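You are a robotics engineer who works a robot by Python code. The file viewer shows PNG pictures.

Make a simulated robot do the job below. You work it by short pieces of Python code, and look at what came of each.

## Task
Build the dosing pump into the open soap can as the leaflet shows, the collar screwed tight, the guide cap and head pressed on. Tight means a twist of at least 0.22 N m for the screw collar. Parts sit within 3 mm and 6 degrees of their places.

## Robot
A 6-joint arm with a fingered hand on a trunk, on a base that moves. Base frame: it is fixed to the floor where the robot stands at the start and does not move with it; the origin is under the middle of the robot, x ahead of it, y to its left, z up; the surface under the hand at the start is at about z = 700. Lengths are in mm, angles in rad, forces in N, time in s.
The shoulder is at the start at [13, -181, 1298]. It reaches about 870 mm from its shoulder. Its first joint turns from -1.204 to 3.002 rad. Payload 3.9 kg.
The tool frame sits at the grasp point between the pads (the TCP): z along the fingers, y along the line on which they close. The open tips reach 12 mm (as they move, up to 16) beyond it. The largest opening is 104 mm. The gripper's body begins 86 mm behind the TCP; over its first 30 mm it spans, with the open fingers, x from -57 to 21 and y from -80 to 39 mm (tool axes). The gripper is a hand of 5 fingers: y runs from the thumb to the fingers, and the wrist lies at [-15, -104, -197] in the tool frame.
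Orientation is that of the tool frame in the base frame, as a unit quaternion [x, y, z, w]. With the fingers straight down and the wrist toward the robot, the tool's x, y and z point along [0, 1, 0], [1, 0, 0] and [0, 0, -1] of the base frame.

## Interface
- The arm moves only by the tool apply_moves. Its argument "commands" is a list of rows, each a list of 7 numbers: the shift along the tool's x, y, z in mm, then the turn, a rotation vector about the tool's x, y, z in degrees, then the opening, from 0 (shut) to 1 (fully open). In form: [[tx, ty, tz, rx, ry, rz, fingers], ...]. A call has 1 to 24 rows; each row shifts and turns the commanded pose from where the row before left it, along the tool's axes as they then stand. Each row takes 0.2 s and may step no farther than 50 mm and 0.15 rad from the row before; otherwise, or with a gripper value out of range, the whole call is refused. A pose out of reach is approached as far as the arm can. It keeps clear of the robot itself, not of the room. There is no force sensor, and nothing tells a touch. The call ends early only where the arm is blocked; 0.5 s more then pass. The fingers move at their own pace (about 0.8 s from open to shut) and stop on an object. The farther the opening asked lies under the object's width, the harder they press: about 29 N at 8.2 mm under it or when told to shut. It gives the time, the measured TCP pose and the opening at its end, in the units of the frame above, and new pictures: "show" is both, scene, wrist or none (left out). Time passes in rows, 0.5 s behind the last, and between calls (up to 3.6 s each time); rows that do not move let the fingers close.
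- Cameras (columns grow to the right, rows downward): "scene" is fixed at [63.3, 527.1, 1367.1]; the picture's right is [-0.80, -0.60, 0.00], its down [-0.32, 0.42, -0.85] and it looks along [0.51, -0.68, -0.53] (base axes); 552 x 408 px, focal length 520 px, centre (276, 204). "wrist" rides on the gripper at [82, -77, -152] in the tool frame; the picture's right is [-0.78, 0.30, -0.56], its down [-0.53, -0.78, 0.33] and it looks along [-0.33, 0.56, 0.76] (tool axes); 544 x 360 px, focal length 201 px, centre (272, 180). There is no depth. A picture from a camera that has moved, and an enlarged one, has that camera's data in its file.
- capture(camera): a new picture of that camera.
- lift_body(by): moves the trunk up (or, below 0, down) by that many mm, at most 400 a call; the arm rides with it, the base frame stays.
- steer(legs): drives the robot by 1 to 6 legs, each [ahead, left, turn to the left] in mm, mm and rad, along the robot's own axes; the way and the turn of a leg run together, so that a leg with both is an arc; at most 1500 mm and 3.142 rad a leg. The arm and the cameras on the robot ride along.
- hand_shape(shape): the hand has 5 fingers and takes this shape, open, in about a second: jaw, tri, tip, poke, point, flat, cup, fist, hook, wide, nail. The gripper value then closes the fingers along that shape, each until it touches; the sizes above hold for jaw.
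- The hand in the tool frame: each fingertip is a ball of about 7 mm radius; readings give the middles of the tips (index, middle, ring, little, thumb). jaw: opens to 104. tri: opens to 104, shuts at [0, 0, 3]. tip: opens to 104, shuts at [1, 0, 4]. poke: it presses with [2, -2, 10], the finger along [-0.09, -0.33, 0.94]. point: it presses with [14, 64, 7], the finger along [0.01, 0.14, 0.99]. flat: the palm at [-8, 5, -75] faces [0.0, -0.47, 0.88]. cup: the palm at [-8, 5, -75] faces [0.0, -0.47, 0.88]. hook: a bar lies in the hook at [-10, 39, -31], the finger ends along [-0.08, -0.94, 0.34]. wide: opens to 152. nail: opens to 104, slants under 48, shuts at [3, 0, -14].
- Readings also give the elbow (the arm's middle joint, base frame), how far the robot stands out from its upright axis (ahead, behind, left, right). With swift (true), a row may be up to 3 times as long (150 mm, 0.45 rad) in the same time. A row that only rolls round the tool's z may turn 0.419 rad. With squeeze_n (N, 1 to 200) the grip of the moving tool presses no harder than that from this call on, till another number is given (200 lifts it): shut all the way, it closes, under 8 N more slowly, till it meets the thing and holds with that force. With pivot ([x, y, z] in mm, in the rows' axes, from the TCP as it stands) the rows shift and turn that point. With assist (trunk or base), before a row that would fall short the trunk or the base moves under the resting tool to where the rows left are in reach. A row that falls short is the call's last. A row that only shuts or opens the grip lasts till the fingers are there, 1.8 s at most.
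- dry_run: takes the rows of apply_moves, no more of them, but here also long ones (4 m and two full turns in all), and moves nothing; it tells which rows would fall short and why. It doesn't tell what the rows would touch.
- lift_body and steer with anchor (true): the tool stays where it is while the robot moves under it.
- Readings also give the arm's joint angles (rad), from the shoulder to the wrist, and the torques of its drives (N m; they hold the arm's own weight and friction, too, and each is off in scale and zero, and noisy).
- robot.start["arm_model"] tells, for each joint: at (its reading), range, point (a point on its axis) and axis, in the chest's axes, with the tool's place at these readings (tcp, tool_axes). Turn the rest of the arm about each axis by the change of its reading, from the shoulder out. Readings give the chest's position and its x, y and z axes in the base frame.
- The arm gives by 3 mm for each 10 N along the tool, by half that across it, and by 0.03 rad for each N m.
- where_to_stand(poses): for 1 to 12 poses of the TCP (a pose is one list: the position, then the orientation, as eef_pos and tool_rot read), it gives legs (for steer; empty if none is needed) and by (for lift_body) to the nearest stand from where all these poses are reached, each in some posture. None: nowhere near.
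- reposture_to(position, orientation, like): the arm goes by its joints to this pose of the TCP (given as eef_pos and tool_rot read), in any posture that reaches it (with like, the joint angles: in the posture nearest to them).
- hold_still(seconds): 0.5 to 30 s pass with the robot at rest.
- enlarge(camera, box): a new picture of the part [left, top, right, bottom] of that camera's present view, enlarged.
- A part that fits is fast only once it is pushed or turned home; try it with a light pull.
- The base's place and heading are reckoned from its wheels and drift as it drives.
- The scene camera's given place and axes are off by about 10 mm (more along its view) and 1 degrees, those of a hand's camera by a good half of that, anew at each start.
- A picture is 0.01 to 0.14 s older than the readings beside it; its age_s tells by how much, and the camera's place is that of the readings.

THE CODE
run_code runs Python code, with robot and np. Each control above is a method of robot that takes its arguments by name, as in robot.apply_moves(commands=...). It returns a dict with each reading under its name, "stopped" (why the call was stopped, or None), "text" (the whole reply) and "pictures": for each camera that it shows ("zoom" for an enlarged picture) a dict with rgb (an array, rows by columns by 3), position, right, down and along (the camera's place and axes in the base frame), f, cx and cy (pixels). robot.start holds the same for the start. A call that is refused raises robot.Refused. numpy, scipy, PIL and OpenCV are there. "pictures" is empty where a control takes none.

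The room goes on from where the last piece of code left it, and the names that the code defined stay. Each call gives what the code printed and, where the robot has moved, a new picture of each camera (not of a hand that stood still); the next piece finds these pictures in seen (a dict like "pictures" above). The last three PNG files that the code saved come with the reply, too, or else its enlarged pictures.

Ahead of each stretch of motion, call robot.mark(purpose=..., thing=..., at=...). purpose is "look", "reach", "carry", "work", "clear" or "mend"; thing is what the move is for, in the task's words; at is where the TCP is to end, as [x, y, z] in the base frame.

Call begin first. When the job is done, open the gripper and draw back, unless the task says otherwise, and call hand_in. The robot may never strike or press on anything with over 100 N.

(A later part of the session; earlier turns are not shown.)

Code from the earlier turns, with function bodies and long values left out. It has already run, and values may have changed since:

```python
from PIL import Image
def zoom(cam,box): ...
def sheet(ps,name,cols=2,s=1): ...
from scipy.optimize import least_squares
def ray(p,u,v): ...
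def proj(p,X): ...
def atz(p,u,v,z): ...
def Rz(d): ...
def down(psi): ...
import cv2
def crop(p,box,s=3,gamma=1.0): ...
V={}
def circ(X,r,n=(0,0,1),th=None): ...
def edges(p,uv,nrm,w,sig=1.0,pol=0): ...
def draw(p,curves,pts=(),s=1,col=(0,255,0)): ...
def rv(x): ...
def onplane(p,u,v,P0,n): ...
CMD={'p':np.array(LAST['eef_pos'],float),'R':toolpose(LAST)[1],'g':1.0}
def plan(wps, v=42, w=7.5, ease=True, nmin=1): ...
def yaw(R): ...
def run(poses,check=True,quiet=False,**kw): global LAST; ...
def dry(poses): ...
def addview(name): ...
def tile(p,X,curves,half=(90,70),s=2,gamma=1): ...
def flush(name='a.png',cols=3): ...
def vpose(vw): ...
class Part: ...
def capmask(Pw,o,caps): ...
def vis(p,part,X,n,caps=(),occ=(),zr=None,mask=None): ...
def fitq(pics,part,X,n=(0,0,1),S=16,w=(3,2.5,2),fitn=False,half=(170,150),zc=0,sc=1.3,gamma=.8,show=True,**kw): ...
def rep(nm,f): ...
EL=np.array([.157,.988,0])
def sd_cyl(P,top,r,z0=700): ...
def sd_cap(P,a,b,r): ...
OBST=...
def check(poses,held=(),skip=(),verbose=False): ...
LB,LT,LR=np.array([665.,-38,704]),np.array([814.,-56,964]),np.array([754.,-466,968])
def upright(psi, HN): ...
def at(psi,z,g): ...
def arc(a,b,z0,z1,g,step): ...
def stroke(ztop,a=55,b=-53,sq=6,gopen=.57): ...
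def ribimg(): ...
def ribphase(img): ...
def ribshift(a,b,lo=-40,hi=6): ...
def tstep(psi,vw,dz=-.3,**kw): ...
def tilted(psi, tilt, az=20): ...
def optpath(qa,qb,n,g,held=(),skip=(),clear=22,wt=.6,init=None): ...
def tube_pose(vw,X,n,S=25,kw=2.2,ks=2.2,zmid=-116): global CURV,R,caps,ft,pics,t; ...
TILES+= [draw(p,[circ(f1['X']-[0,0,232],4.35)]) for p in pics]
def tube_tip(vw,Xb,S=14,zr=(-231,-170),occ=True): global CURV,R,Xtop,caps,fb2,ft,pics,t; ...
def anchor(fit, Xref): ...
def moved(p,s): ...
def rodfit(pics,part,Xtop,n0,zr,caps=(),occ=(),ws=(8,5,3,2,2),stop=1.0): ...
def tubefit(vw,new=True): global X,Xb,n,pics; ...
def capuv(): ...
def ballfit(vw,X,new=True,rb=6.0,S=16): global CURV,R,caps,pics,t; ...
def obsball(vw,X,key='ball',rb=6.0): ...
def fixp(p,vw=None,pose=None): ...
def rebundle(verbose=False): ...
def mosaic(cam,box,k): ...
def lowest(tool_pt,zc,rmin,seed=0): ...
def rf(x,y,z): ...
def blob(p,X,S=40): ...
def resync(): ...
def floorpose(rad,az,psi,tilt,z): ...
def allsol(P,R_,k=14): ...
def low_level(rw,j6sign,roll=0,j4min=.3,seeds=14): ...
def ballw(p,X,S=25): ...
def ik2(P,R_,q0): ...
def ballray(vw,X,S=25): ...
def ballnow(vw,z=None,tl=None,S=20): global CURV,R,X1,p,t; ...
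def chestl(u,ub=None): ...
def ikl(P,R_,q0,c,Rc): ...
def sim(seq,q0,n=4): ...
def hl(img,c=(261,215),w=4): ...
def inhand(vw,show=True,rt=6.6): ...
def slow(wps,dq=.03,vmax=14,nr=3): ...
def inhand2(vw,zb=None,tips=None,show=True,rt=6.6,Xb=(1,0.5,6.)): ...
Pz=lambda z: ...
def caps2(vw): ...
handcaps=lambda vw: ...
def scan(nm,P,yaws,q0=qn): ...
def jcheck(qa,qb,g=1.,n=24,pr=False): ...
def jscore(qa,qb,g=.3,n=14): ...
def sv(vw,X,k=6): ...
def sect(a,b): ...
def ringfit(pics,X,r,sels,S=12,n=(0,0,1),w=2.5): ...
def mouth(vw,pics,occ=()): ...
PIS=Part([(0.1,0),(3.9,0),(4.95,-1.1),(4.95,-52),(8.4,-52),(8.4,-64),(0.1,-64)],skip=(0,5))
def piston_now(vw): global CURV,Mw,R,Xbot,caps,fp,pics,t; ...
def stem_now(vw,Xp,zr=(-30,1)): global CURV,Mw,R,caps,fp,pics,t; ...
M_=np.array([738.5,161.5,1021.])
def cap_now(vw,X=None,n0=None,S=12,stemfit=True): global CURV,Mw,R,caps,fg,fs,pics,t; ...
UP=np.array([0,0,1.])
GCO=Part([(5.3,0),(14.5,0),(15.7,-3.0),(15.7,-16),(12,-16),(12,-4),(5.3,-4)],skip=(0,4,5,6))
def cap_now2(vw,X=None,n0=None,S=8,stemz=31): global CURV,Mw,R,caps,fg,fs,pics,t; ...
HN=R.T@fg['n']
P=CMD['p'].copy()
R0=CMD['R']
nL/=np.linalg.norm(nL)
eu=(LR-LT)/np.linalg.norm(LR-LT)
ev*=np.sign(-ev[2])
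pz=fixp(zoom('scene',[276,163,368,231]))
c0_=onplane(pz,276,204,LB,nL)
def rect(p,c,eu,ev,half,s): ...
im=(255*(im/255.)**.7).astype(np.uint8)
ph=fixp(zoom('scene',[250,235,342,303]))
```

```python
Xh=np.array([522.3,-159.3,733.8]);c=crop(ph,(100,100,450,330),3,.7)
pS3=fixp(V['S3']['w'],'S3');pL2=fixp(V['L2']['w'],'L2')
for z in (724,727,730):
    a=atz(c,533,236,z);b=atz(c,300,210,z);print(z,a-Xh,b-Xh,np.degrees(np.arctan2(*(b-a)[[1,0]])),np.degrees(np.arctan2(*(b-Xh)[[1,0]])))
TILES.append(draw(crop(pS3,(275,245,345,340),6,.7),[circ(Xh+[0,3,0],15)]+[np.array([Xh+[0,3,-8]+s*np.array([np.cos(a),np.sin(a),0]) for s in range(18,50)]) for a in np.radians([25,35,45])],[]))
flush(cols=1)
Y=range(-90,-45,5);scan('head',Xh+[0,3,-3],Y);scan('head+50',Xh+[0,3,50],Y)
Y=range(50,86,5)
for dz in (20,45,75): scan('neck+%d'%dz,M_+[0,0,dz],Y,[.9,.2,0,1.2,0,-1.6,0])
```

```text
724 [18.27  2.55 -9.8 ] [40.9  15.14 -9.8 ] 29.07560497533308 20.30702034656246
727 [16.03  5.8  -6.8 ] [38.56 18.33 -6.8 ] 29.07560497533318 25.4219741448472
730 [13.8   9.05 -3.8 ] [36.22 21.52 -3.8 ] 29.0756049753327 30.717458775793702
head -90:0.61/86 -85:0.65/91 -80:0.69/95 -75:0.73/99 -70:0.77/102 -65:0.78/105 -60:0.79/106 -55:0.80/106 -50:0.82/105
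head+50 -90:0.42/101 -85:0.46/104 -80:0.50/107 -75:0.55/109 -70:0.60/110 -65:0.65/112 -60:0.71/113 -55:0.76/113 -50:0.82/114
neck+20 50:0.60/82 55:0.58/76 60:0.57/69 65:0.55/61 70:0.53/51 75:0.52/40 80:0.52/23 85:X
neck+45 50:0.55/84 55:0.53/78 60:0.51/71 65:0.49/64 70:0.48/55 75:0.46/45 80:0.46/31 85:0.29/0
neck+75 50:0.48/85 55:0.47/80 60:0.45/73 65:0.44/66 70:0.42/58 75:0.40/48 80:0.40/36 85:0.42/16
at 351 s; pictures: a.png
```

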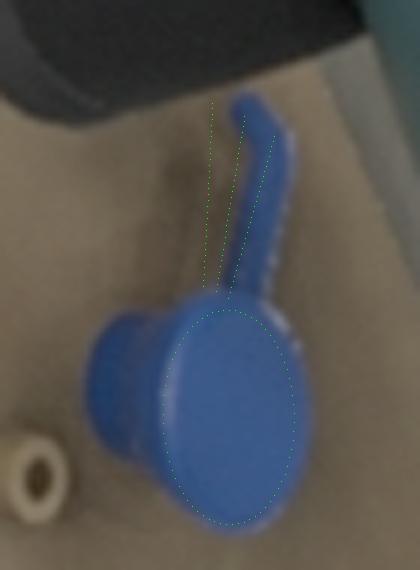

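```python
YH=-78;Xh=np.array([522.3,-156.3,733.8]);Ph=Xh+[0,0,22]-down(YH)@[.3,0,0]
OBST['guide']=lambda P:sd_cyl(P,M_+[0,0,4.3],16,1009);OBST['head']=lambda P:np.minimum(sd_cyl(P,Xh,17),sd_cap(P,Xh+[0,0,-6],Xh+[48,26,-10],5))
OBST['smallstand']=lambda P:sd_cyl(P,np.array([491.3,-144.8,721.3]),6)
P=CMD['p'].copy();R0=CMD['R'];_c=dict(CMD)
rel=[(np.r_[P[:2],1021.3],R0,0.),(np.r_[P[:2],1021.3],R0,.44)]
up_=[(np.r_[P[:2],z],R0,.44) for z in (1032,1056)]
CMD.update(p=up_[-1][0],g=.44)
rest=plan([((728,154,1080),36,.44),((680,122,1082),22,.44),((596,52,1000),-12,.45),((540,-75,880),-52,.46),(Ph+[1,10,42],YH+4,.46),(Ph,YH,.46)],v=44,w=8);CMD.update(_c)
check(up_+rest,verbose=True);r=dry(up_+rest)
```

```text
0 [ 738.  159. 1032.] 40 tilt 3 [ 0.81  0.3   1.14  0.47 -1.36 -0.3 ] 0 [ 0.64 88.16]
1 [ 738.  159. 1056.] 40 tilt 3 [ 0.84  0.3   1.18  0.47 -1.42 -0.28] 0 [ 0.59 90.09]
2 [ 731.  156. 1077.] 37 tilt 1 [ 0.82  0.29  1.28  0.39 -1.48 -0.21] 0 [  0.53 100.33]
3 [ 707.  141. 1082.] 29 tilt 0 [ 0.72  0.29  1.47  0.31 -1.55 -0.05] 0 [  0.46 113.62]
4 [ 679.  121. 1082.] 22 tilt 0 [ 0.61  0.31  1.65  0.24 -1.61  0.11] 0 [  0.4  109.36]
5 [ 656.  105. 1074.] 14 tilt 0 [ 0.52  0.31  1.76  0.15 -1.65  0.25] 0 [  0.36 102.25]
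6 [ 635.   89. 1054.] 6 tilt 0 [ 0.42  0.29  1.83  0.06 -1.65  0.38] 0 [ 0.36 97.9 ]
7 [ 616.   74. 1029.] -2 tilt 0 [ 0.33  0.28  1.87 -0.04 -1.64  0.5 ] 0 [ 0.37 96.54]
8 [ 599.   56. 1005.] -10 tilt 0 [ 0.25  0.27  1.89 -0.12 -1.62  0.63] 0 [ 0.39 96.85]
9 [585.  35. 983.] -18 tilt 0 [ 0.17  0.28  1.9  -0.19 -1.61  0.77] 0 [ 0.39 97.21]
10 [572.  11. 961.] -26 tilt 0 [ 0.1   0.3   1.89 -0.23 -1.61  0.92] 0 [ 0.4  97.76]
11 [561. -15. 937.] -34 tilt 0 [ 0.04  0.33  1.86 -0.25 -1.6   1.08] 0 [ 0.41 98.76]
12 [551. -42. 912.] -42 tilt 0 [-0.02  0.36  1.82 -0.25 -1.59  1.24] 0 [  0.42 100.5 ]
13 [542. -69. 887.] -50 tilt 0 [-0.05  0.39  1.76 -0.25 -1.58  1.39] 0 [  0.43 103.22]
14 [534. -96. 860.] -58 tilt 0 [-0.08  0.41  1.68 -0.24 -1.57  1.54] 0 [  0.44 106.06]
15 [ 527. -125.  831.] -66 tilt 0 [-0.09  0.43  1.57 -0.21 -1.54  1.68] 0 [  0.47 108.41]
16 [ 523. -146.  798.] -74 tilt 0 [-0.06  0.43  1.42 -0.21 -1.5   1.81] 0 [  0.51 110.08]
17 [ 522. -154.  769.] -77 tilt 0 [-0.02  0.4   1.29 -0.22 -1.43  1.86] 0 [  0.58 108.01]
18 [ 522. -156.  756.] -78 tilt 0 [-0.    0.39  1.22 -0.24 -1.39  1.88] 0 [  0.62 105.01]
19 rows; unreachable 0 margin [ 0.36 88.16] max dq 0.2 {'can': (23, 10), 'neck': (10, 0), 'table': (38, 18), 'piston': (17, 0), 'head': (15, 18), 'guide': (7, 0), 'smallstand': (32, 18)}
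19 rows; dry: every row is in reach
fingertips at the last pose, as now bent (base frame): [[534.0, -172.0, 751.0], [517.0, -176.0, 751.0], [496.0, -157.0, 821.0], [484.0, -159.0, 825.0], [517.0, -137.0, 752.0]]
at 351 s; pictures: scene, wrist
```

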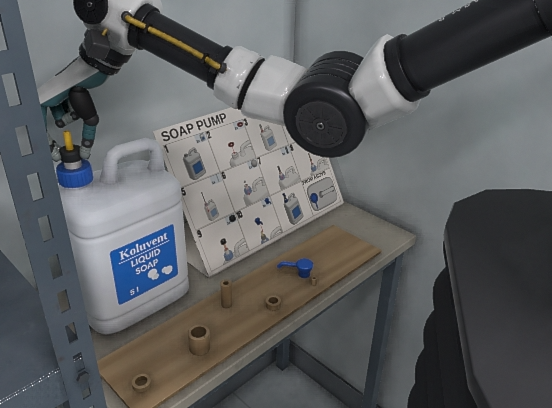

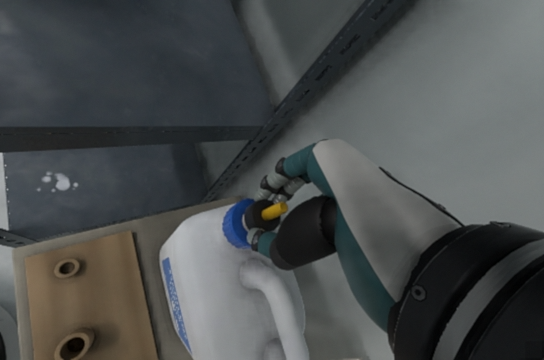

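```python
Ph=Xh+[0,0,32]-down(YH)@[.3,0,0]
CMD.update(p=up_[-1][0],g=.44)
rest=plan([((728,154,1080),36,.44),((676,120,1083),22,.44),((586,50,1004),-12,.45),((536,-75,885),-52,.46),(Ph+[1,10,42],YH+4,.46),(Ph,YH,.46)],v=42,w=8);CMD.update(_c)
check(up_+rest)
robot.mark(purpose='clear',thing='guide cap',at=[738.,159.,1060.])
r=run(rel,quiet=True)
robot.mark(purpose='reach',thing='head',at=[float(Ph[0]),float(Ph[1]),730.])
r=run(up_+rest)
addview('H1');CURV='H1';caps=handcaps('H1');t,R=vpose('H1');SSH=np.array([0,3.,0])
pics=sv('H1',Xh+[12,6,-8],5)
for p in pics: tile(p,Xh+[12,6,-8],[circ(Xh,15)],(220,175),1.7,.7)
flush(cols=2)
```

```text
20 rows; unreachable 0 margin [ 0.34 88.16] max dq 0.19 {'can': (34, 10), 'neck': (10, 0), 'piston': (17, 0), 'head': (24, 19), 'guide': (7, 0)}
t 357.7 cmd [ 522.01 -156.36  765.8 ] err [-1.11 -1.94 -0.8 ] rot err [0.22 0.14 0.17] yaw -77.8 gap 46.5 stopped None
 tips [9.6, 31.5, 3.6] [-9.1, 31.3, 4.5] [-0.5, -31.1, 3.0] q [-0.014, 0.401, 0.0, 1.269, -0.223, -1.431, 1.871] tau [10.07, 6.64, 0.04, 5.19, -0.93, -0.28, 0.0] chest [-13.9, 134.1, 1347.4]
cam-tool [ 0.51  2.53 -0.92] view-cmd [-0.85 -0.67 -1.26]
at 358 s; pictures: scene, wrist, a.png
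```

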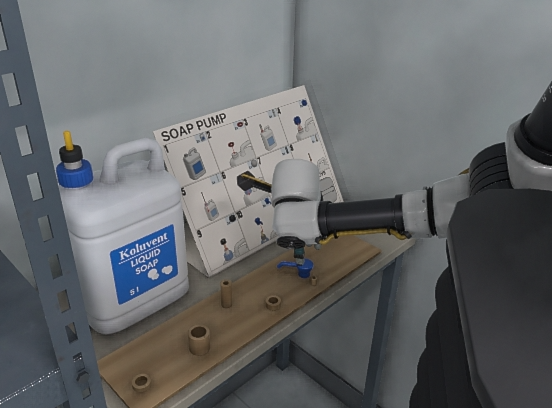

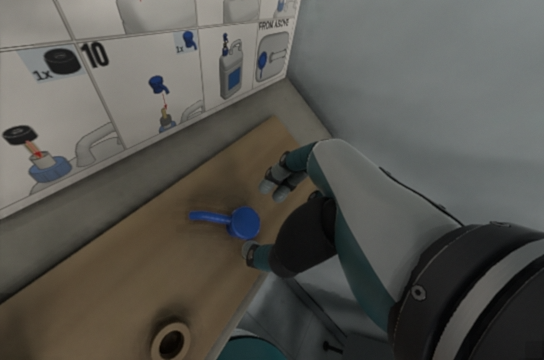

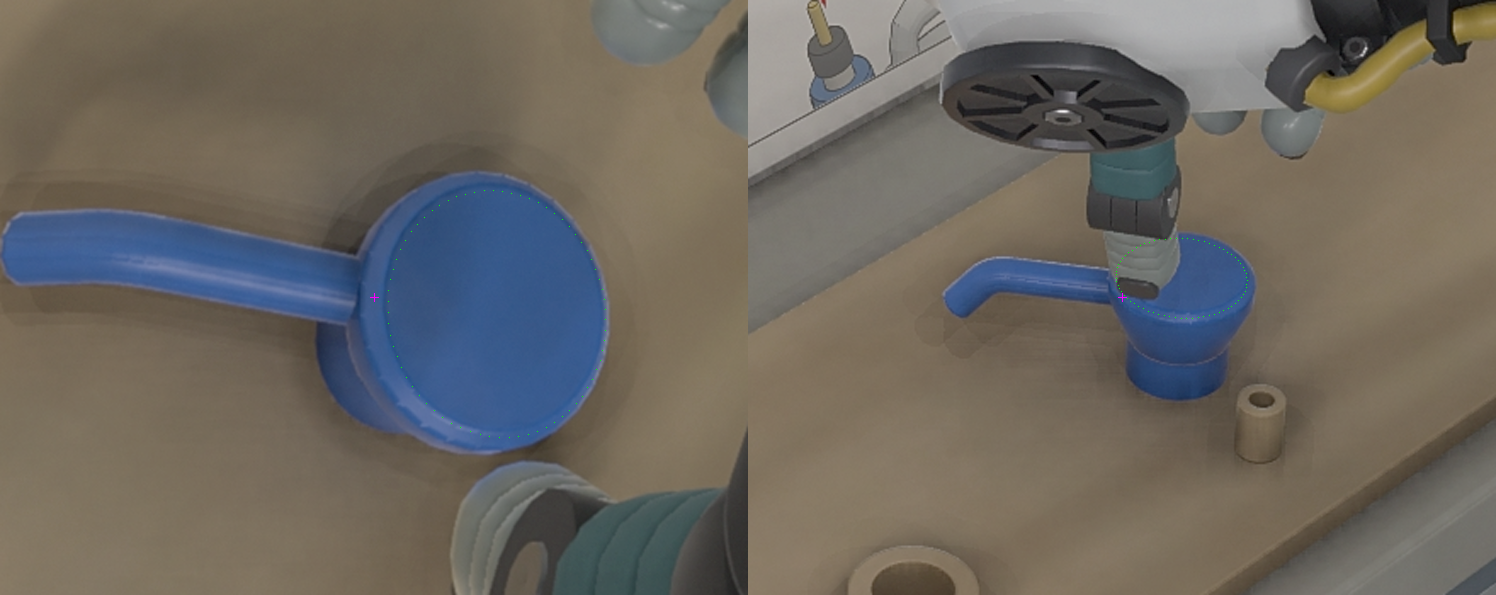

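```python
HD=Part([(0.1,0),(15,0),(16.5,-1.2),(17,-3.5),(12,-17),(12,-27),(0.1,-27)],skip=(0,1,2,3,6))
def spoutfit(pics,X,n,az,hz=-7.,sl=0.,free=(0,),rr=4.0,s0=20,s1=38,caps=(),ws=(10,6,3,2)):
    x0=np.array([az,hz,sl],float)
    def geo(x,p):
        a=np.radians(x[0]);e=np.array([np.cos(a),np.sin(a),0]);e=e-n*(e@n);e/=np.linalg.norm(e);ss=np.linspace(s0,s1,16)
        d=e+n*x[2];C=X+n*x[1]+ss[:,None]*d;v=C-p['position'];sd=np.cross(v,d);sd/=np.linalg.norm(sd,axis=1)[:,None]
        return np.r_[C+rr*sd,C-rr*sd],np.r_[C,C]
    for w in ws:
        D=[]
        for p in pics:
            Pw,C=geo(x0,p);uv=proj(p,Pw);nr=uv-proj(p,C);tg=proj(p,C[1])-proj(p,C[0]);nn=np.array([tg[1],-tg[0]]);nn/=np.linalg.norm(nn);nr=np.sign(nr@nn)[:,None]*nn
            E,g=edges(p,uv,nr,w);ok=(g>1.)&~capmask(Pw,p['position'],caps);D.append((p,E,nr,ok))
        def f(y):
            x=x0.copy();x[list(free)]=y
            return np.concatenate([((proj(p,geo(x,p)[0])-E)*nr).sum(1)[ok] for p,E,nr,ok in D])
        s=least_squares(f,x0[list(free)],loss='cauchy',f_scale=max(.6,w/4),x_scale=np.array([1,.5,.02])[list(free)]);x0[list(free)]=s.x
    return x0,round(float(np.median(np.abs(s.fun))),2),[geo(x0,p)[0] for p in pics]
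fh=fitq(pics,HD,Xh,S=8,caps=caps,show=False);rep('head',fh);Xh1=atz(pics[0],*fh['uv'][0],733.8);print(Xh1,R.T@(Xh1-t))
pa=[moved(p,s) for p,s in zip(pics,anchor(fh,Xh1))]
x,e,cs=spoutfit(pa,Xh1,UP,28,-6.5,0,free=(0,1,2),caps=caps);print(x,e)
x2,e,cs=spoutfit(pa,Xh1,UP,28,-6.5,0,free=(0,1),caps=caps);print(x2,e)
for p,c_ in zip(pa,cs): tile(p,Xh+[12,6,-8],[vis(p,HD,Xh1,UP,caps=caps)[1],c_],(220,175),1.8,.7)
flush(cols=2)
```

```text
head [ 523.03 -156.61  733.87] tilt [0. 0.] miss [0.58 0.58] res 0.24
[ 523.36 -156.08  733.8 ] [ 2.39 -0.36 30.74]
[29.17 -5.9   0.01] 0.3
[29.16 -5.6   0.  ] 0.44
at 358 s; pictures: a.png
```

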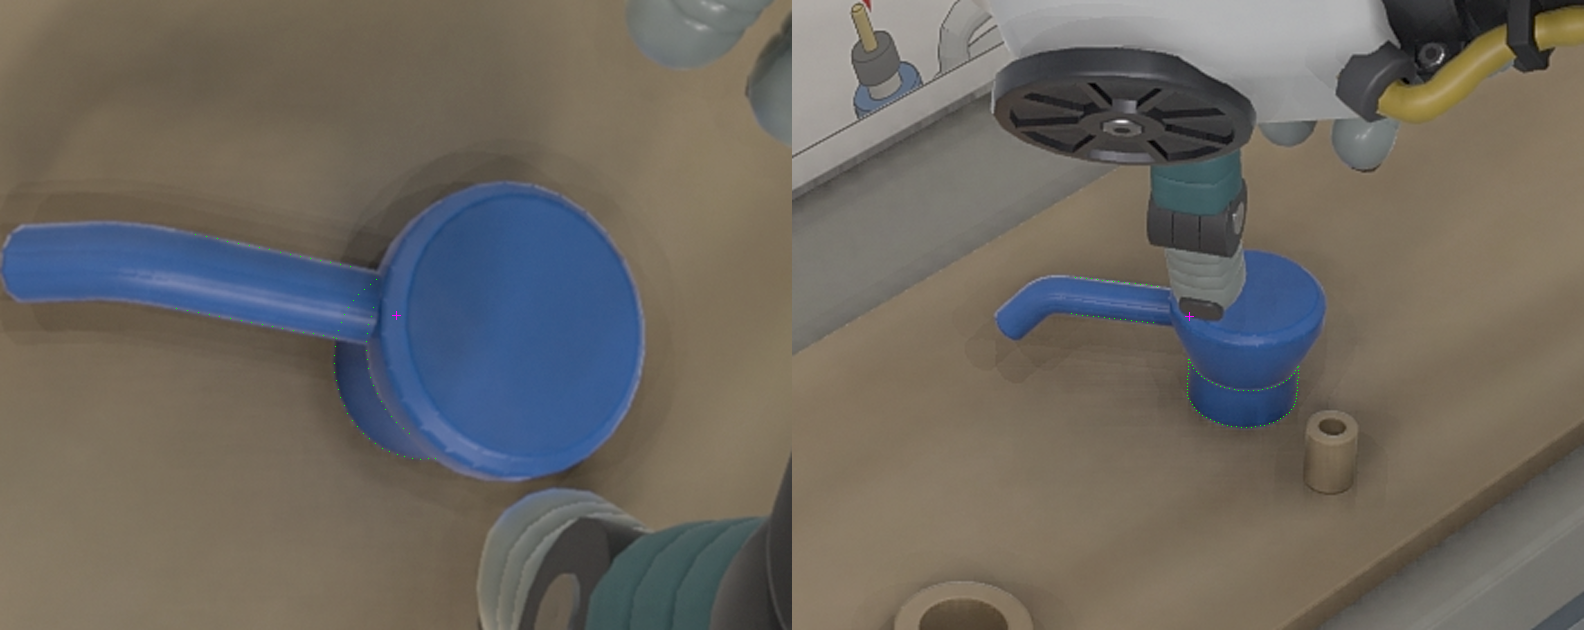

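```python
HD=Part([(0.1,0),(15,0),(16.5,-1.2),(17,-3.5),(12,-17),(12,-27),(0.1,-27)],skip=(0,2,6))
def spcap(X,n,az): 
    a=np.radians(az);e=np.array([np.cos(a),np.sin(a),0]);return [(X-5.8*n+14*e,X-5.8*n+45*e,4.6),(X-5.8*n+45*e,X-14*n+54*e,4.6)]
fh=fitq(pics,HD,Xh1,S=4,caps=caps+spcap(Xh1,UP,29),show=False);rep('head',fh);Xh=atz(pics[0],*fh['uv'][0],733.8);ih=R.T@(Xh-t);print(ih,anchor(fh,Xh)[1])
assert np.linalg.norm(ih-[2.4,-.4,30.7])<1.5
P=CMD['p'].copy();R0=CMD['R'];dl=R0@[ih[0]-.5,ih[1]-0,0];dz=np.array([0,0,-(ih[2]+3.2)])
r=run([(P+dl*a+dz*u,R0,g) for a,u,g in [(.7,.25,.46),(1,.58,.46),(1,.85,.43),(1,1,.40),(1,1,0.)]],squeeze_n=7)
def head_now(vw,X,n0,az,S=10,k=5,ctr=None,fitn=True,extra=[]):
    global t,R,CURV,caps,pics,fh,AZ
    addview(vw);CURV=vw;caps=handcaps(vw);t,R=vpose(vw)
    if X is None: X=t+R@HH;n0=R@HN;e=R@HE;az=np.degrees(np.arctan2(e[1],e[0]))
    a=np.radians(az);ctr=X+[10*np.cos(a),10*np.sin(a),-10] if ctr is None else ctr
    pics=sv(vw,ctr,k);fh=fitq(pics,HD,X,n0,S=S,caps=caps+spcap(X,n0,az),fitn=fitn,show=False);rep('head',fh)
    pa=[moved(p,s) for p,s in zip(pics,anchor(fh,fh['X']))]
    x,e,cs=spoutfit(pa,fh['X'],fh['n'],az,-5.8,0,caps=caps);AZ=x[0];print('spout',x,e,'in hand',R.T@(fh['X']-t))
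    for p,c_ in zip(pa,cs): tile(p,ctr,[vis(p,HD,fh['X'],fh['n'],caps=caps)[1],c_],(220,175),1.7,.7)
    flush(cols=2)
SSH=SSH+anchor(fh,Xh)[1]
head_now('H2',Xh,UP,29.2)
```

```text
head [ 522.91 -156.7   734.21] tilt [0. 0.] miss [0.54 0.54] res 0.54
[ 2.08 -0.13 30.74] [ 0.4   0.81 -0.61]
t 360.1 cmd [ 523.52 -155.91  731.86] err [-0.22  0.51  0.34] rot err [0.22 0.14 0.17] yaw -77.8 gap 26.8 stopped None
 tips [9.1, 19.0, 3.9] [-9.1, 19.4, 5.2] [0.5, -21.4, 3.5] q [0.045, 0.36, 0.0, 1.094, -0.274, -1.314, 1.895] tau [10.48, 5.91, -0.11, 5.13, -0.95, -0.35, 0.06] chest [-13.8, 134.2, 1347.4]
cam-tool [ 1.26  1.4  -0.8 ] view-cmd [ 0.41  1.2  -0.06]
head [ 523.1  -157.1   735.11] tilt [ 0.47 -2.01] miss [0.39 0.39] res 0.29
spout [29.14 -5.8   0.  ] 0.61 in hand [-1.31  2.16 -3.32]
at 360 s; pictures: scene, wrist, a.png
```

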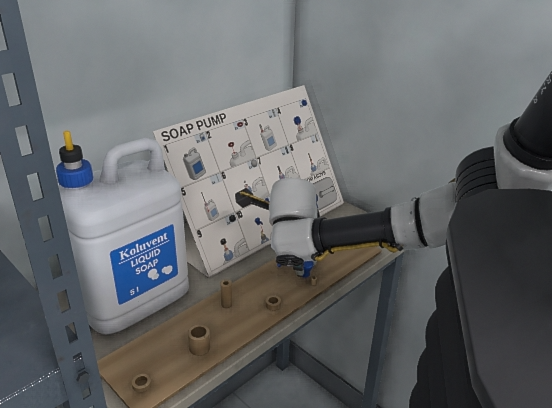

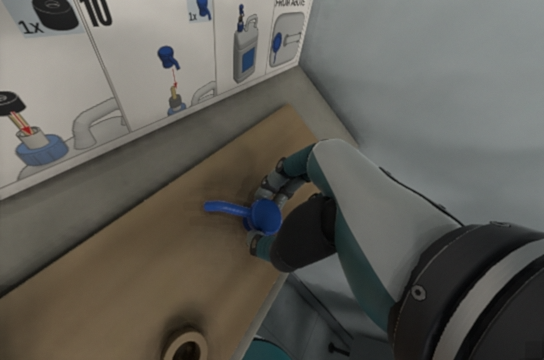

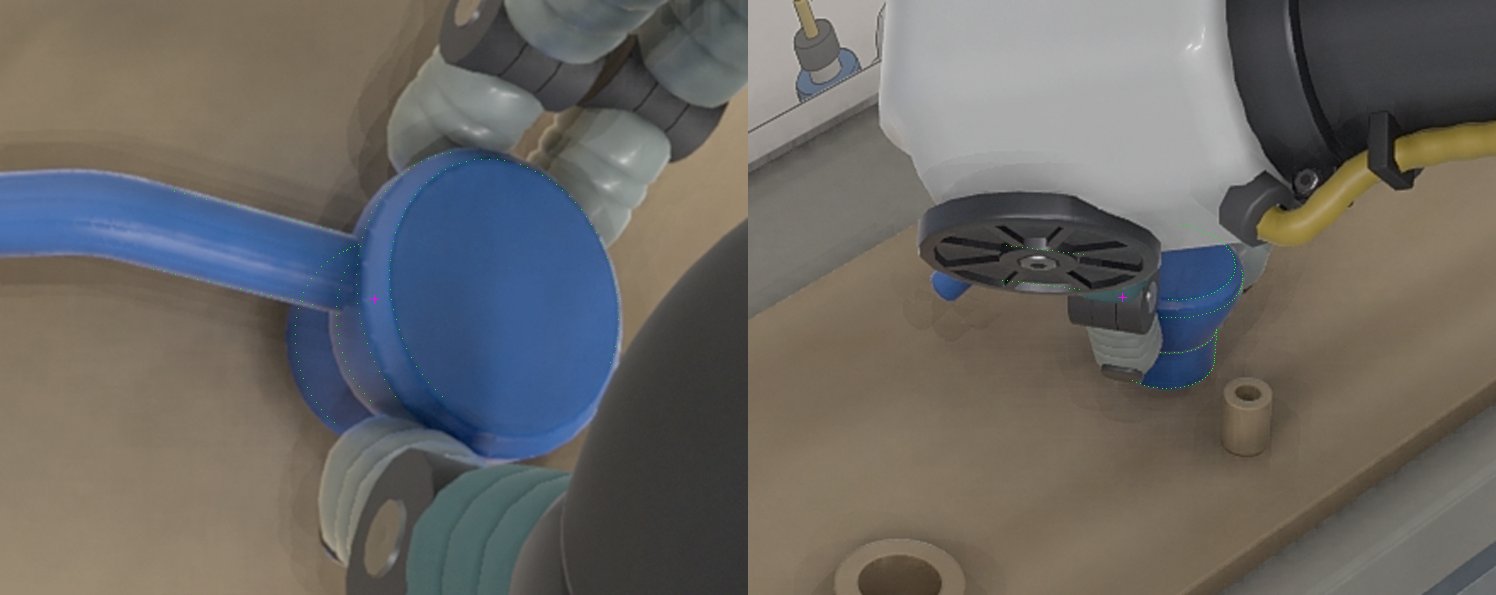

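```python
def sethand():
    global HH,HN,HE
    HH=R.T@(fh['X']-t);HN=R.T@fh['n'];a=np.radians(AZ);e=np.array([np.cos(a),np.sin(a),0]);e=e-fh['n']*(e@fh['n']);HE=R.T@e/np.linalg.norm(e)
sethand();P=CMD['p'].copy();R0=CMD['R']
robot.mark(purpose='carry',thing='head',at=[738.,161.,1084.])
r=run([(P+[0,0,d],R0,0.) for d in (2,8,20,36,50)])
head_now('H3',None,None,None)
```

```text
t 361.7 cmd [ 523.52 -155.91  781.86] err [-2.12  0.91 -0.96] rot err [0.22 0.14 0.17] yaw -77.8 gap 26.5 stopped None
 tips [9.1, 19.0, 3.9] [-9.1, 19.9, 3.2] [0.5, -21.4, 3.5] q [-0.026, 0.414, 0.0, 1.333, -0.208, -1.484, 1.861] tau [9.23, 6.29, -0.28, 5.37, -0.97, -0.42, -0.01] chest [-13.9, 134.0, 1347.4]
cam-tool [ 1.94  0.86 -1.51] view-cmd [-1.16  1.34 -1.72]
head [ 521.47 -156.5   784.21] tilt [ 0.22 -1.69] miss [0.1 0.1] res 0.45
spout [29.72 -5.8   0.  ] 0.25 in hand [-1.28  1.68 -4.07]
at 362 s; pictures: scene, wrist, a.png
```

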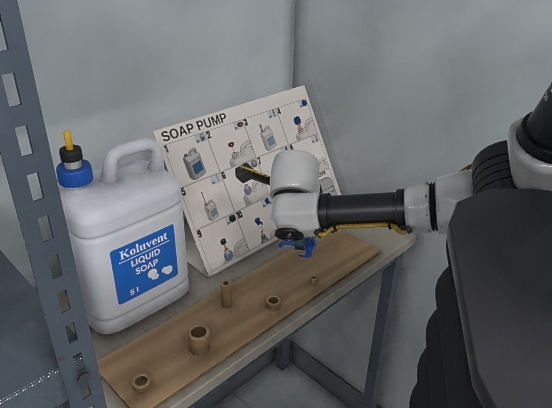

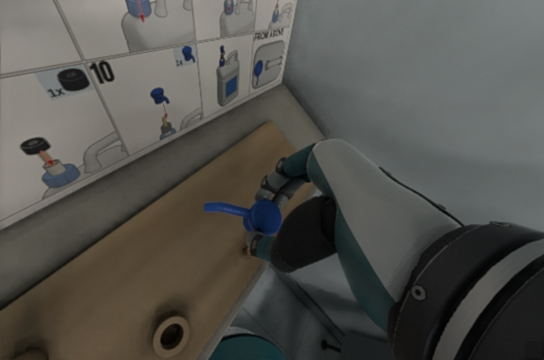

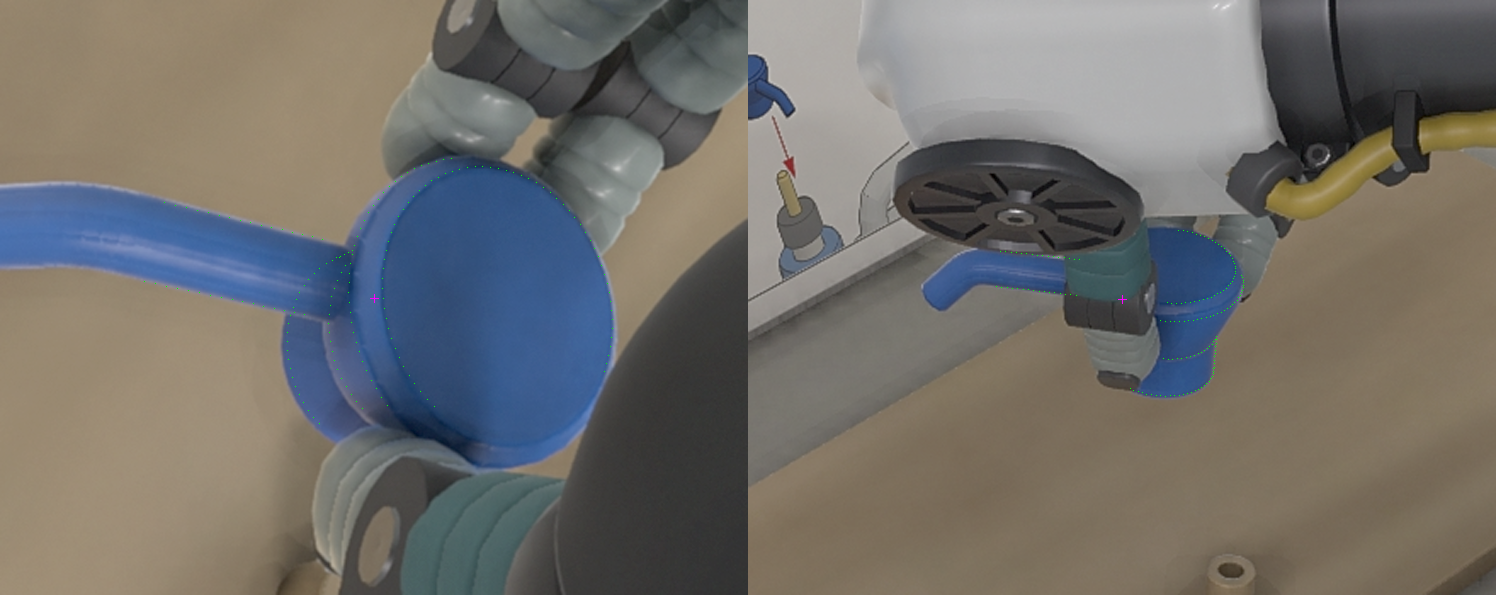

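```python
sethand();held=[tuple(np.r_[HH-HN*8,17]),tuple(np.r_[HH-HN*19,12])]+[tuple(np.r_[HH-HN*z+HE*s,5]) for s,z in ((28,6),(42,6),(54,13))]
def headR(az):
    R_=upright(63,HN);e=R_@HE;return Rz(az-np.degrees(np.arctan2(e[1],e[0])))@R_
Rn=headR(171);Pend=M_+[.3,0,31+8+27]-Rn@HH;print(yaw(Rn))
ps_=plan([((530,-100,875),-55,0.),((565,15,990),-12,0.),((630,95,1072),28,0.),((700,143,1090),55,0.),(Pend,Rn,0.)],v=36,w=7.3)
check(ps_,held=held,skip=('head',));r=dry(ps_)
assert 'every row' in r['text']
r=run(ps_)
SSH=np.array([0,5.,-.6]);head_now('H4',None,None,None)
```

```text
63.4123894900829
21 rows; unreachable 0 margin [ 0.37 69.85] max dq 0.2 {'can': (35, 0), 'neck': (35, 20), 'piston': (4, 20), 'guide': (31, 20)}
21 rows; dry: every row is in reach
fingertips at the last pose, as now bent (base frame): [[737.0, 182.0, 1079.0], [754.0, 175.0, 1080.0], [756.0, 144.0, 1147.0], [767.0, 138.0, 1153.0], [727.0, 142.0, 1079.0]]
t 367.1 cmd [ 736.96  160.66 1082.89] err [ 0.14  1.34 -0.39] rot err [-0.19  0.16  0.35] yaw 63.8 gap 26.5 stopped None
 tips [9.1, 19.0, 3.9] [-9.4, 18.2, 3.4] [0.5, -21.4, 3.5] q [0.965, 0.337, 0.0, 1.054, 0.67, -1.536, -0.703] tau [27.78, 2.93, 0.0, 6.77, -0.08, 0.77, 0.06] chest [-11.5, 135.3, 1346.8]
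cam-tool [ 0.33 -1.03 -1.2 ] view-cmd [ 0.31  0.82 -0.99]
head [ 738.02  162.32 1087.66] tilt [0.61 0.57] miss [0.56 0.56] res 0.48
spout [170.19  -5.8    0.  ] 0.85 in hand [-0.31  1.21 -5.74]
at 367 s; pictures: scene, wrist, a.png
```

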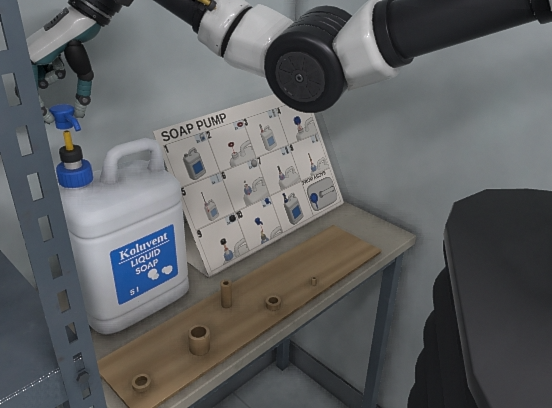

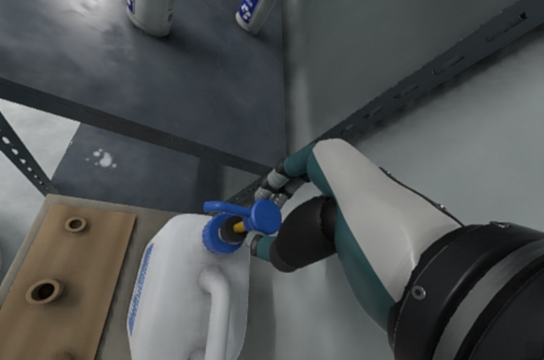

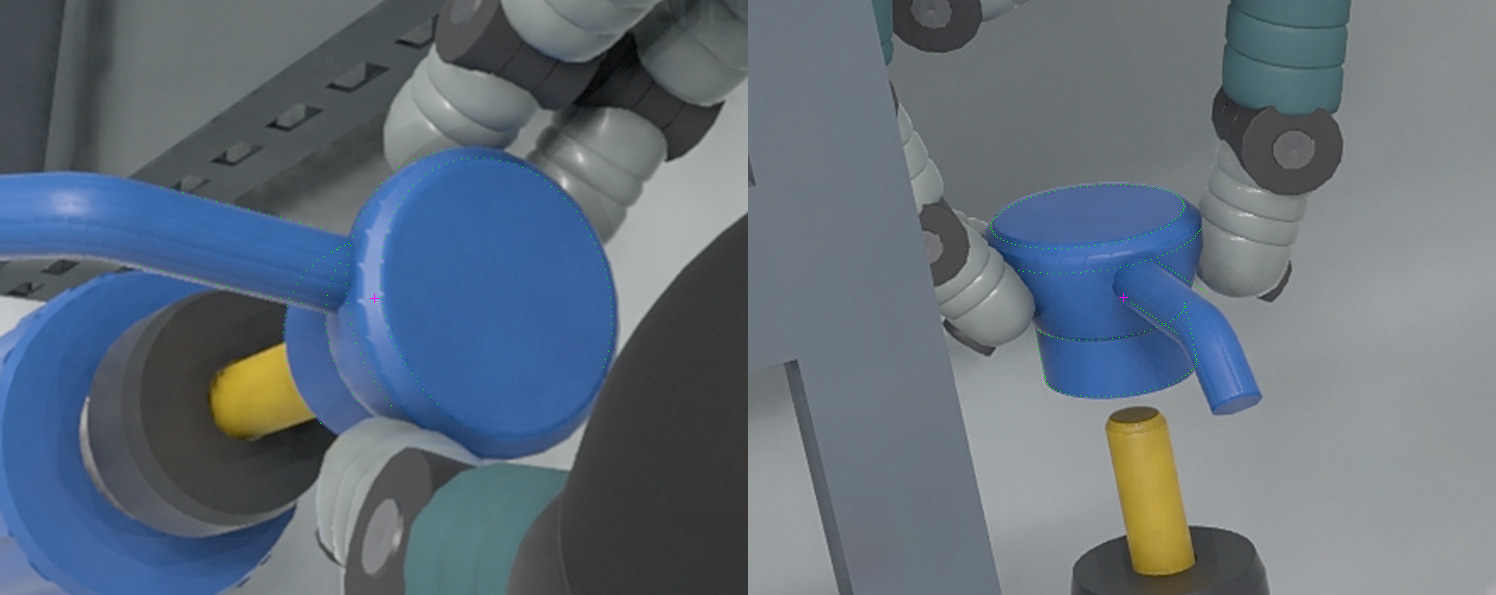

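```python
def head_vs(vw,X,n0,az,stemz=31,S=6,show=True):
    global fh,AZ,Gw,St,pics,fs
    ctr=M_+[0,0,30];pics=sv(vw,ctr,5);occ=[(HD,X,n0)];sp=spcap(X,n0,az)
    fg_=fitq(pics,GCO,M_+[0,0,4.25],S=10,caps=caps+sp+[(M_+[0,0,6],M_+[0,0,31],5.4)],occ=occ,show=False)
    Gw=atz(pics[0],*fg_['uv'][0],1025.25);sh=anchor(fg_,Gw);pics=[moved(p,s) for p,s in zip(pics,sh)];print('guide',Gw,'tri',fg_['X'],fg_['res'])
    St=Gw+[.8,-.4,26.8]
    fh=fitq(pics,HD,X,n0,S=S,caps=caps+sp,fitn=True,show=False);rep('head',fh)
    pa=[moved(p,s) for p,s in zip(pics,anchor(fh,fh['X']))];x,e,cs=spoutfit(pa,fh['X'],fh['n'],az,-5.8,0,caps=caps);AZ=x[0]
    x1=spoutfit(pa[:1],fh['X'],fh['n'],az,-5.8,0,caps=caps)[0][0];x2=spoutfit(pa[1:],fh['X'],fh['n'],az,-5.8,0,caps=caps)[0][0]
    print('spout %.1f (wrist %.1f scene %.1f)'%(AZ,x1,x2),'top-stem',fh['X']-St,'socket mouth-stem',fh['X']-27*fh['n']-St,'in hand',R.T@(fh['X']-t))
    if show:
        for p,c_ in zip(pics,cs): tile(p,ctr,[vis(p,HD,fh['X'],fh['n'],caps=caps)[1],c_,vis(p,GCO,Gw,UP,occ=occ)[1],vis(p,PIS,St,UP,zr=(-26,1),occ=occ)[1]],(200,178),1.9,.7)
        flush(cols=2)
head_vs('H4',fh['X'],fh['n'],AZ);sethand()
Ch=Gw+[0,0,-28]-EL*95;ph_=[moved(p,s) for p,s in zip(sv('H4',Ch,3),[np.zeros(3),pics[1]['position']-sv('H4',Ch,3)[1]['position']])]
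for rr in (10.5,11.5):
    x,e,cs=spoutfit(ph_,np.r_[Gw[:2],1000],UP,-99,-3,0,free=(0,1),rr=rr,s0=85,s1=120,caps=caps);print('handle',rr,x,e)
for p,c_ in zip(ph_,cs): tile(p,Ch,[c_],(200,170),1.8,.9)
flush('b.png',2)
```

```text
guide [ 737.1   160.93 1025.25] tri [ 737.61  161.36 1025.03] 0.42
head [ 737.36  161.67 1088.11] tilt [ 0.55 -0.11] miss [0.03 0.03] res 0.45
spout 170.7 (wrist 170.5 scene 167.2) top-stem [-0.53  1.14 36.06] socket mouth-stem [-0.79  1.19  9.06] in hand [-0.01  0.34 -6.21]
handle 10.5 [-98.1   -3.39   0.  ] 0.38
handle 11.5 [-97.    -5.46   0.  ] 0.57
at 367 s; pictures: a.png, b.png
```

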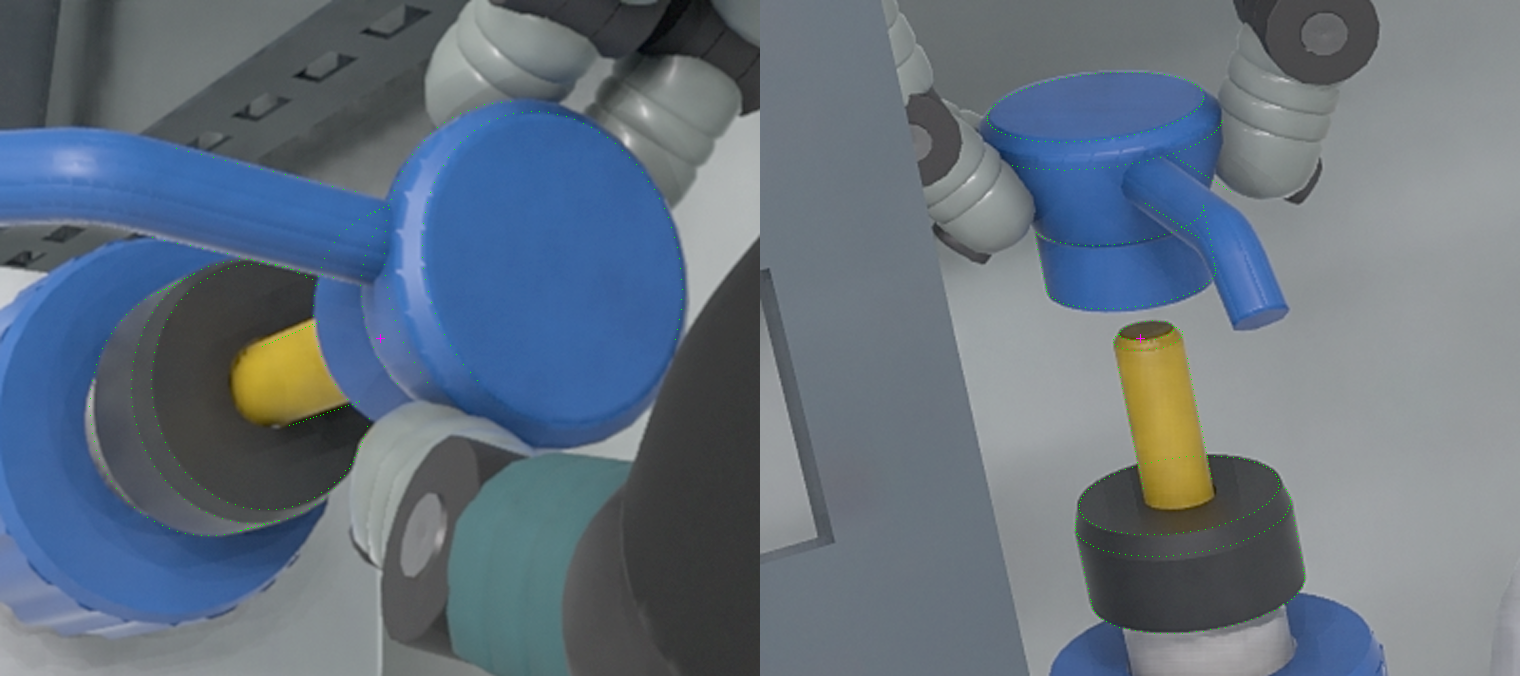

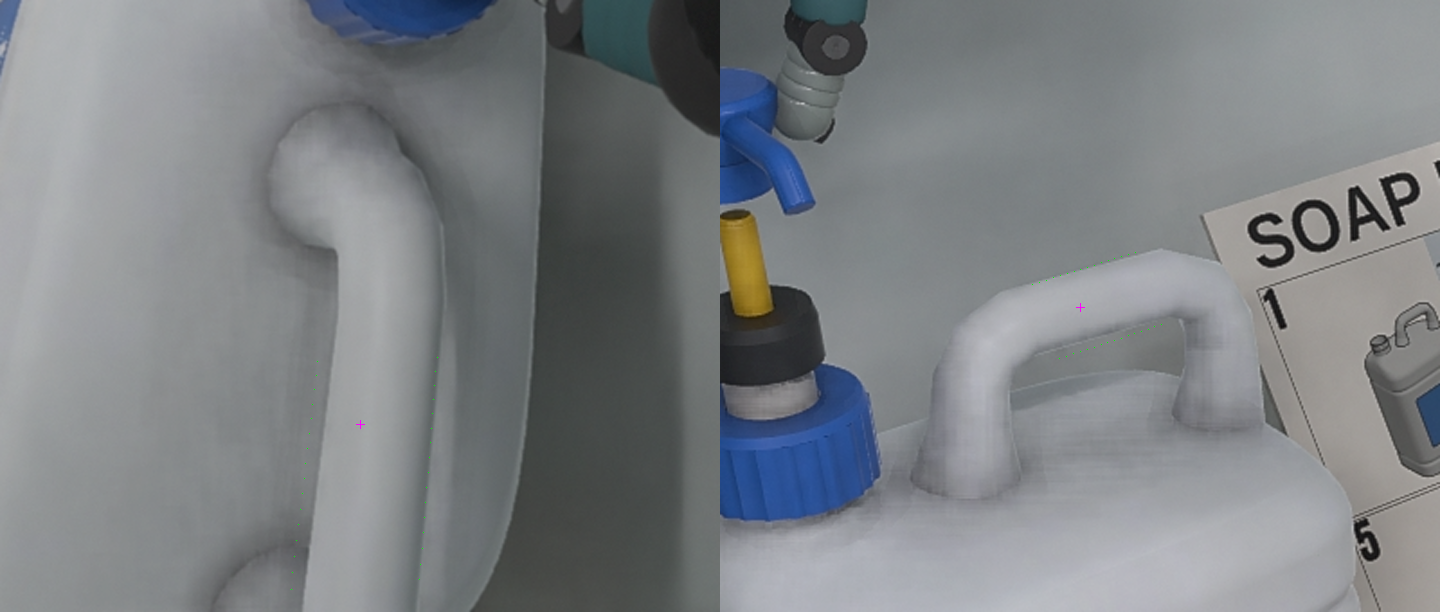

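```python
x,e,cs=spoutfit(ph_,np.r_[Gw[:2],1000],UP,-98,-3,0,free=(0,1),rr=10,s0=85,s1=120,caps=caps);print('handle',x,e);AZT=270+x[0];print(AZT)
def head_goal(dz,gain=.8):
    dR=Rz(AZT-AZ)@rv(gain*np.cross(fh['n'],UP));Xm=fh['X']-27*fh['n'];t,R=vpose(CURV)
    return CMD['p']+(St+[0,0,dz]+dR@(t-Xm)-t),dR@CMD['R']
def head_step(vw,S=6):
    global t,R,CURV,caps
    addview(vw);CURV=vw;caps=handcaps(vw);t,R=vpose(vw);e=R@HE
    head_vs(vw,t+R@HH,R@HN,np.degrees(np.arctan2(e[1],e[0])),S=S)
assert abs(AZT-172)<2
Pn,Rn=head_goal(2.0);P=CMD['p'].copy()
r=run([(P+(Pn-P)*[a,a,b],Rn,0.) for a,b in [(.75,.35),(1,.8),(1,1)]])
head_step('H5')
```

```text
handle [-96.59  -3.68   0.  ] 0.5
173.41128631113526
t 367.9 cmd [ 737.6   159.5  1075.82] err [-0.1  -0.3  -1.42] rot err [0.21 0.03 0.11] yaw 66.2 gap 26.5 stopped None
 tips [9.1, 19.0, 3.9] [-9.4, 18.2, 3.4] [0.5, -21.4, 3.5] q [0.967, 0.344, 0.0, 1.023, 0.702, -1.527, -0.764] tau [26.83, 2.23, -0.04, 6.85, -0.18, 0.91, 0.08] chest [-11.5, 135.2, 1346.8]
cam-tool [ 0.82  0.69 -0.25] view-cmd [ 0.31  0.04 -1.55]
guide [ 737.43  160.34 1025.25] tri [ 738.23  160.93 1024.63] 0.43
head [ 737.42  159.34 1081.17] tilt [ 0.2  -1.13] miss [0.16 0.16] res 0.5
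spout 173.3 (wrist 173.3 scene 169.0) top-stem [-0.81 -0.6  29.12] socket mouth-stem [-0.9  -0.07  2.13] in hand [ 0.32 -0.18 -6.91]
at 368 s; pictures: scene, wrist, a.png
```

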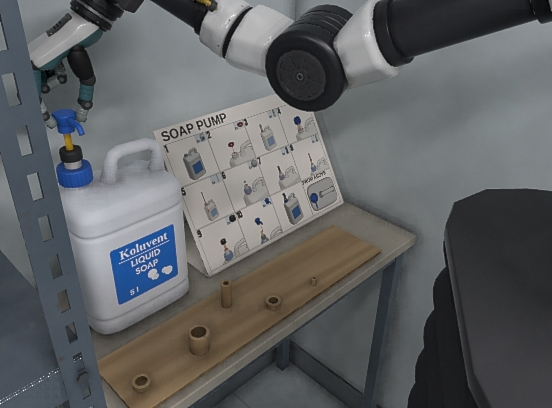

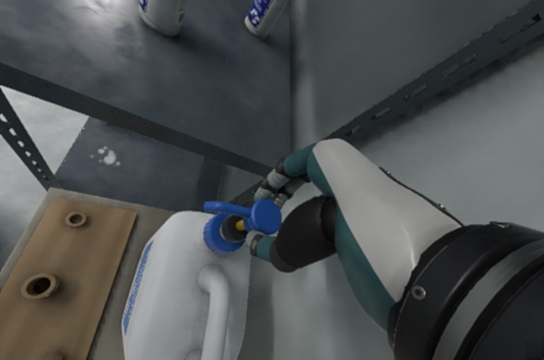

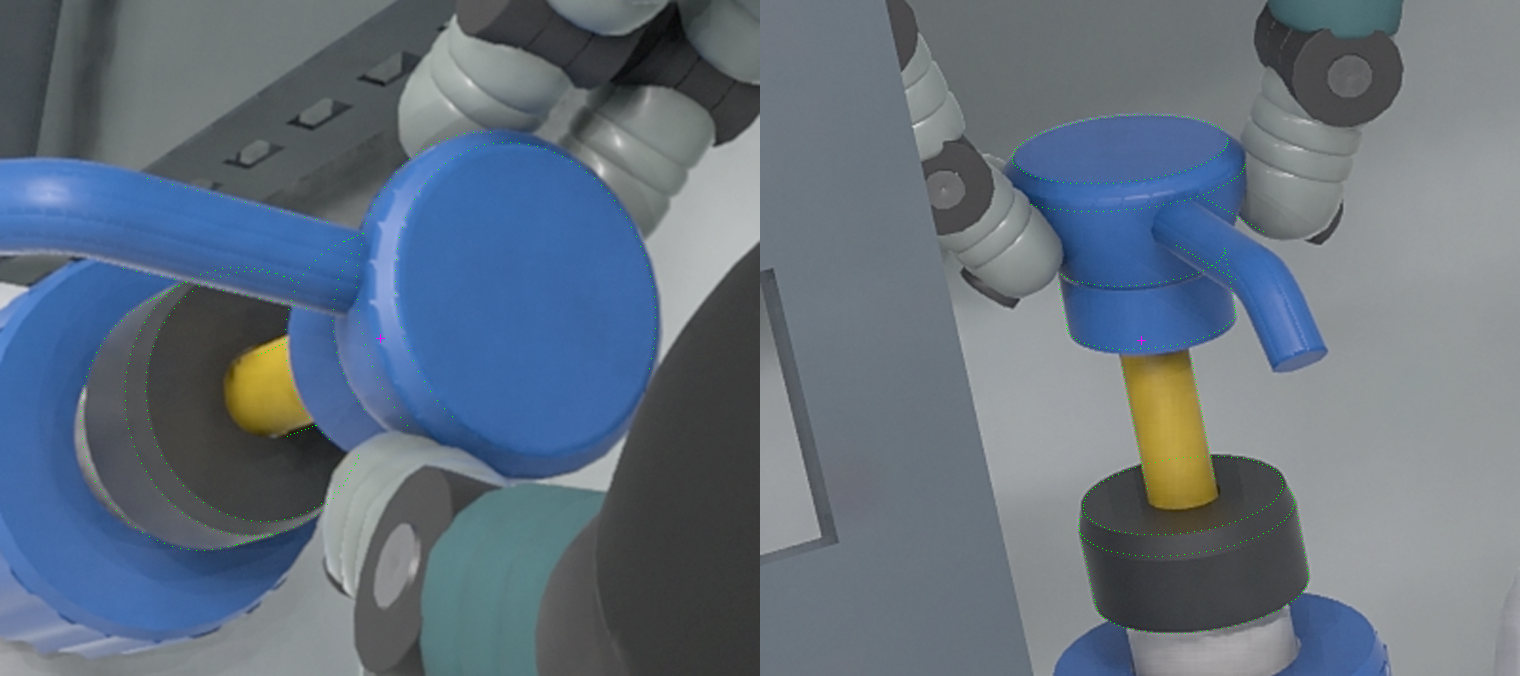

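```python
def lineaz(p,a,b,w=5,n=40):
    a=np.array(a,float);b=np.array(b,float)
    for ww in (w,2.5):
        uv=a+(b-a)*np.linspace(0,1,n)[:,None];tg=(b-a)/np.linalg.norm(b-a);nr=np.tile([tg[1],-tg[0]],(n,1));E,g=edges(p,uv,nr,ww)
        s_=np.linspace(0,1,n);off=((E-uv)*nr).sum(1);c=least_squares(lambda c:c[0]+c[1]*s_-off,[0,0],loss='cauchy',f_scale=.4).x
        a,b=a+nr[0]*c[0],b+nr[0]*(c[0]+c[1])
    N=np.cross(ray(p,*a)[1],ray(p,*b)[1]);d=np.cross(N,UP);return (np.degrees(np.arctan2(d[1],d[0]))+180)%180-180,np.median(np.abs(c[0]+c[1]*s_-off)).round(2),(a.round(),b.round())
def untile(p,X,half,s,xy,col=0):
    u,v=proj(p,X);H,Wd=p['rgb'].shape[:2];l=int(min(max(u-half[0],0),Wd-2*half[0]));t_=int(min(max(v-half[1],0),H-2*half[1]))
    return np.array([l+(xy[0]-col*2*half[0]*s)/s,t_+xy[1]/s])
U0=lambda xy:untile(ph_[0],Ch,(200,170),1.8,xy);U1=lambda xy:untile(ph_[1],Ch,(200,170),1.8,xy,1)
print('wrist handle L',lineaz(ph_[0],U0((336,320)),U0((306,590))))
print('wrist handle R',lineaz(ph_[0],U0((442,320)),U0((420,590))))
print('scene handle top',lineaz(ph_[1],U1((1010,290)),U1((1150,252))))
print('scene handle bottom',lineaz(ph_[1],U1((1040,354)),U1((1160,320))))
pl_=fixp(zoom('scene',[96,212,234,314]));sheet([pl_],'a.png',1,2)
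```

```text
wrist handle L (np.float64(-97.63076639184538), np.float64(0.08), (array([260., 198.]), array([241., 348.])))
wrist handle R (np.float64(-97.97721499779107), np.float64(0.13), (array([318., 198.]), array([304., 348.])))
scene handle top (np.float64(-101.50872190612836), np.float64(0.02), (array([235., 193.]), array([313., 172.])))
scene handle bottom (np.float64(-103.48155397320386), np.float64(0.19), (array([251., 225.]), array([318., 207.])))
at 368 s; pictures: a.png
```

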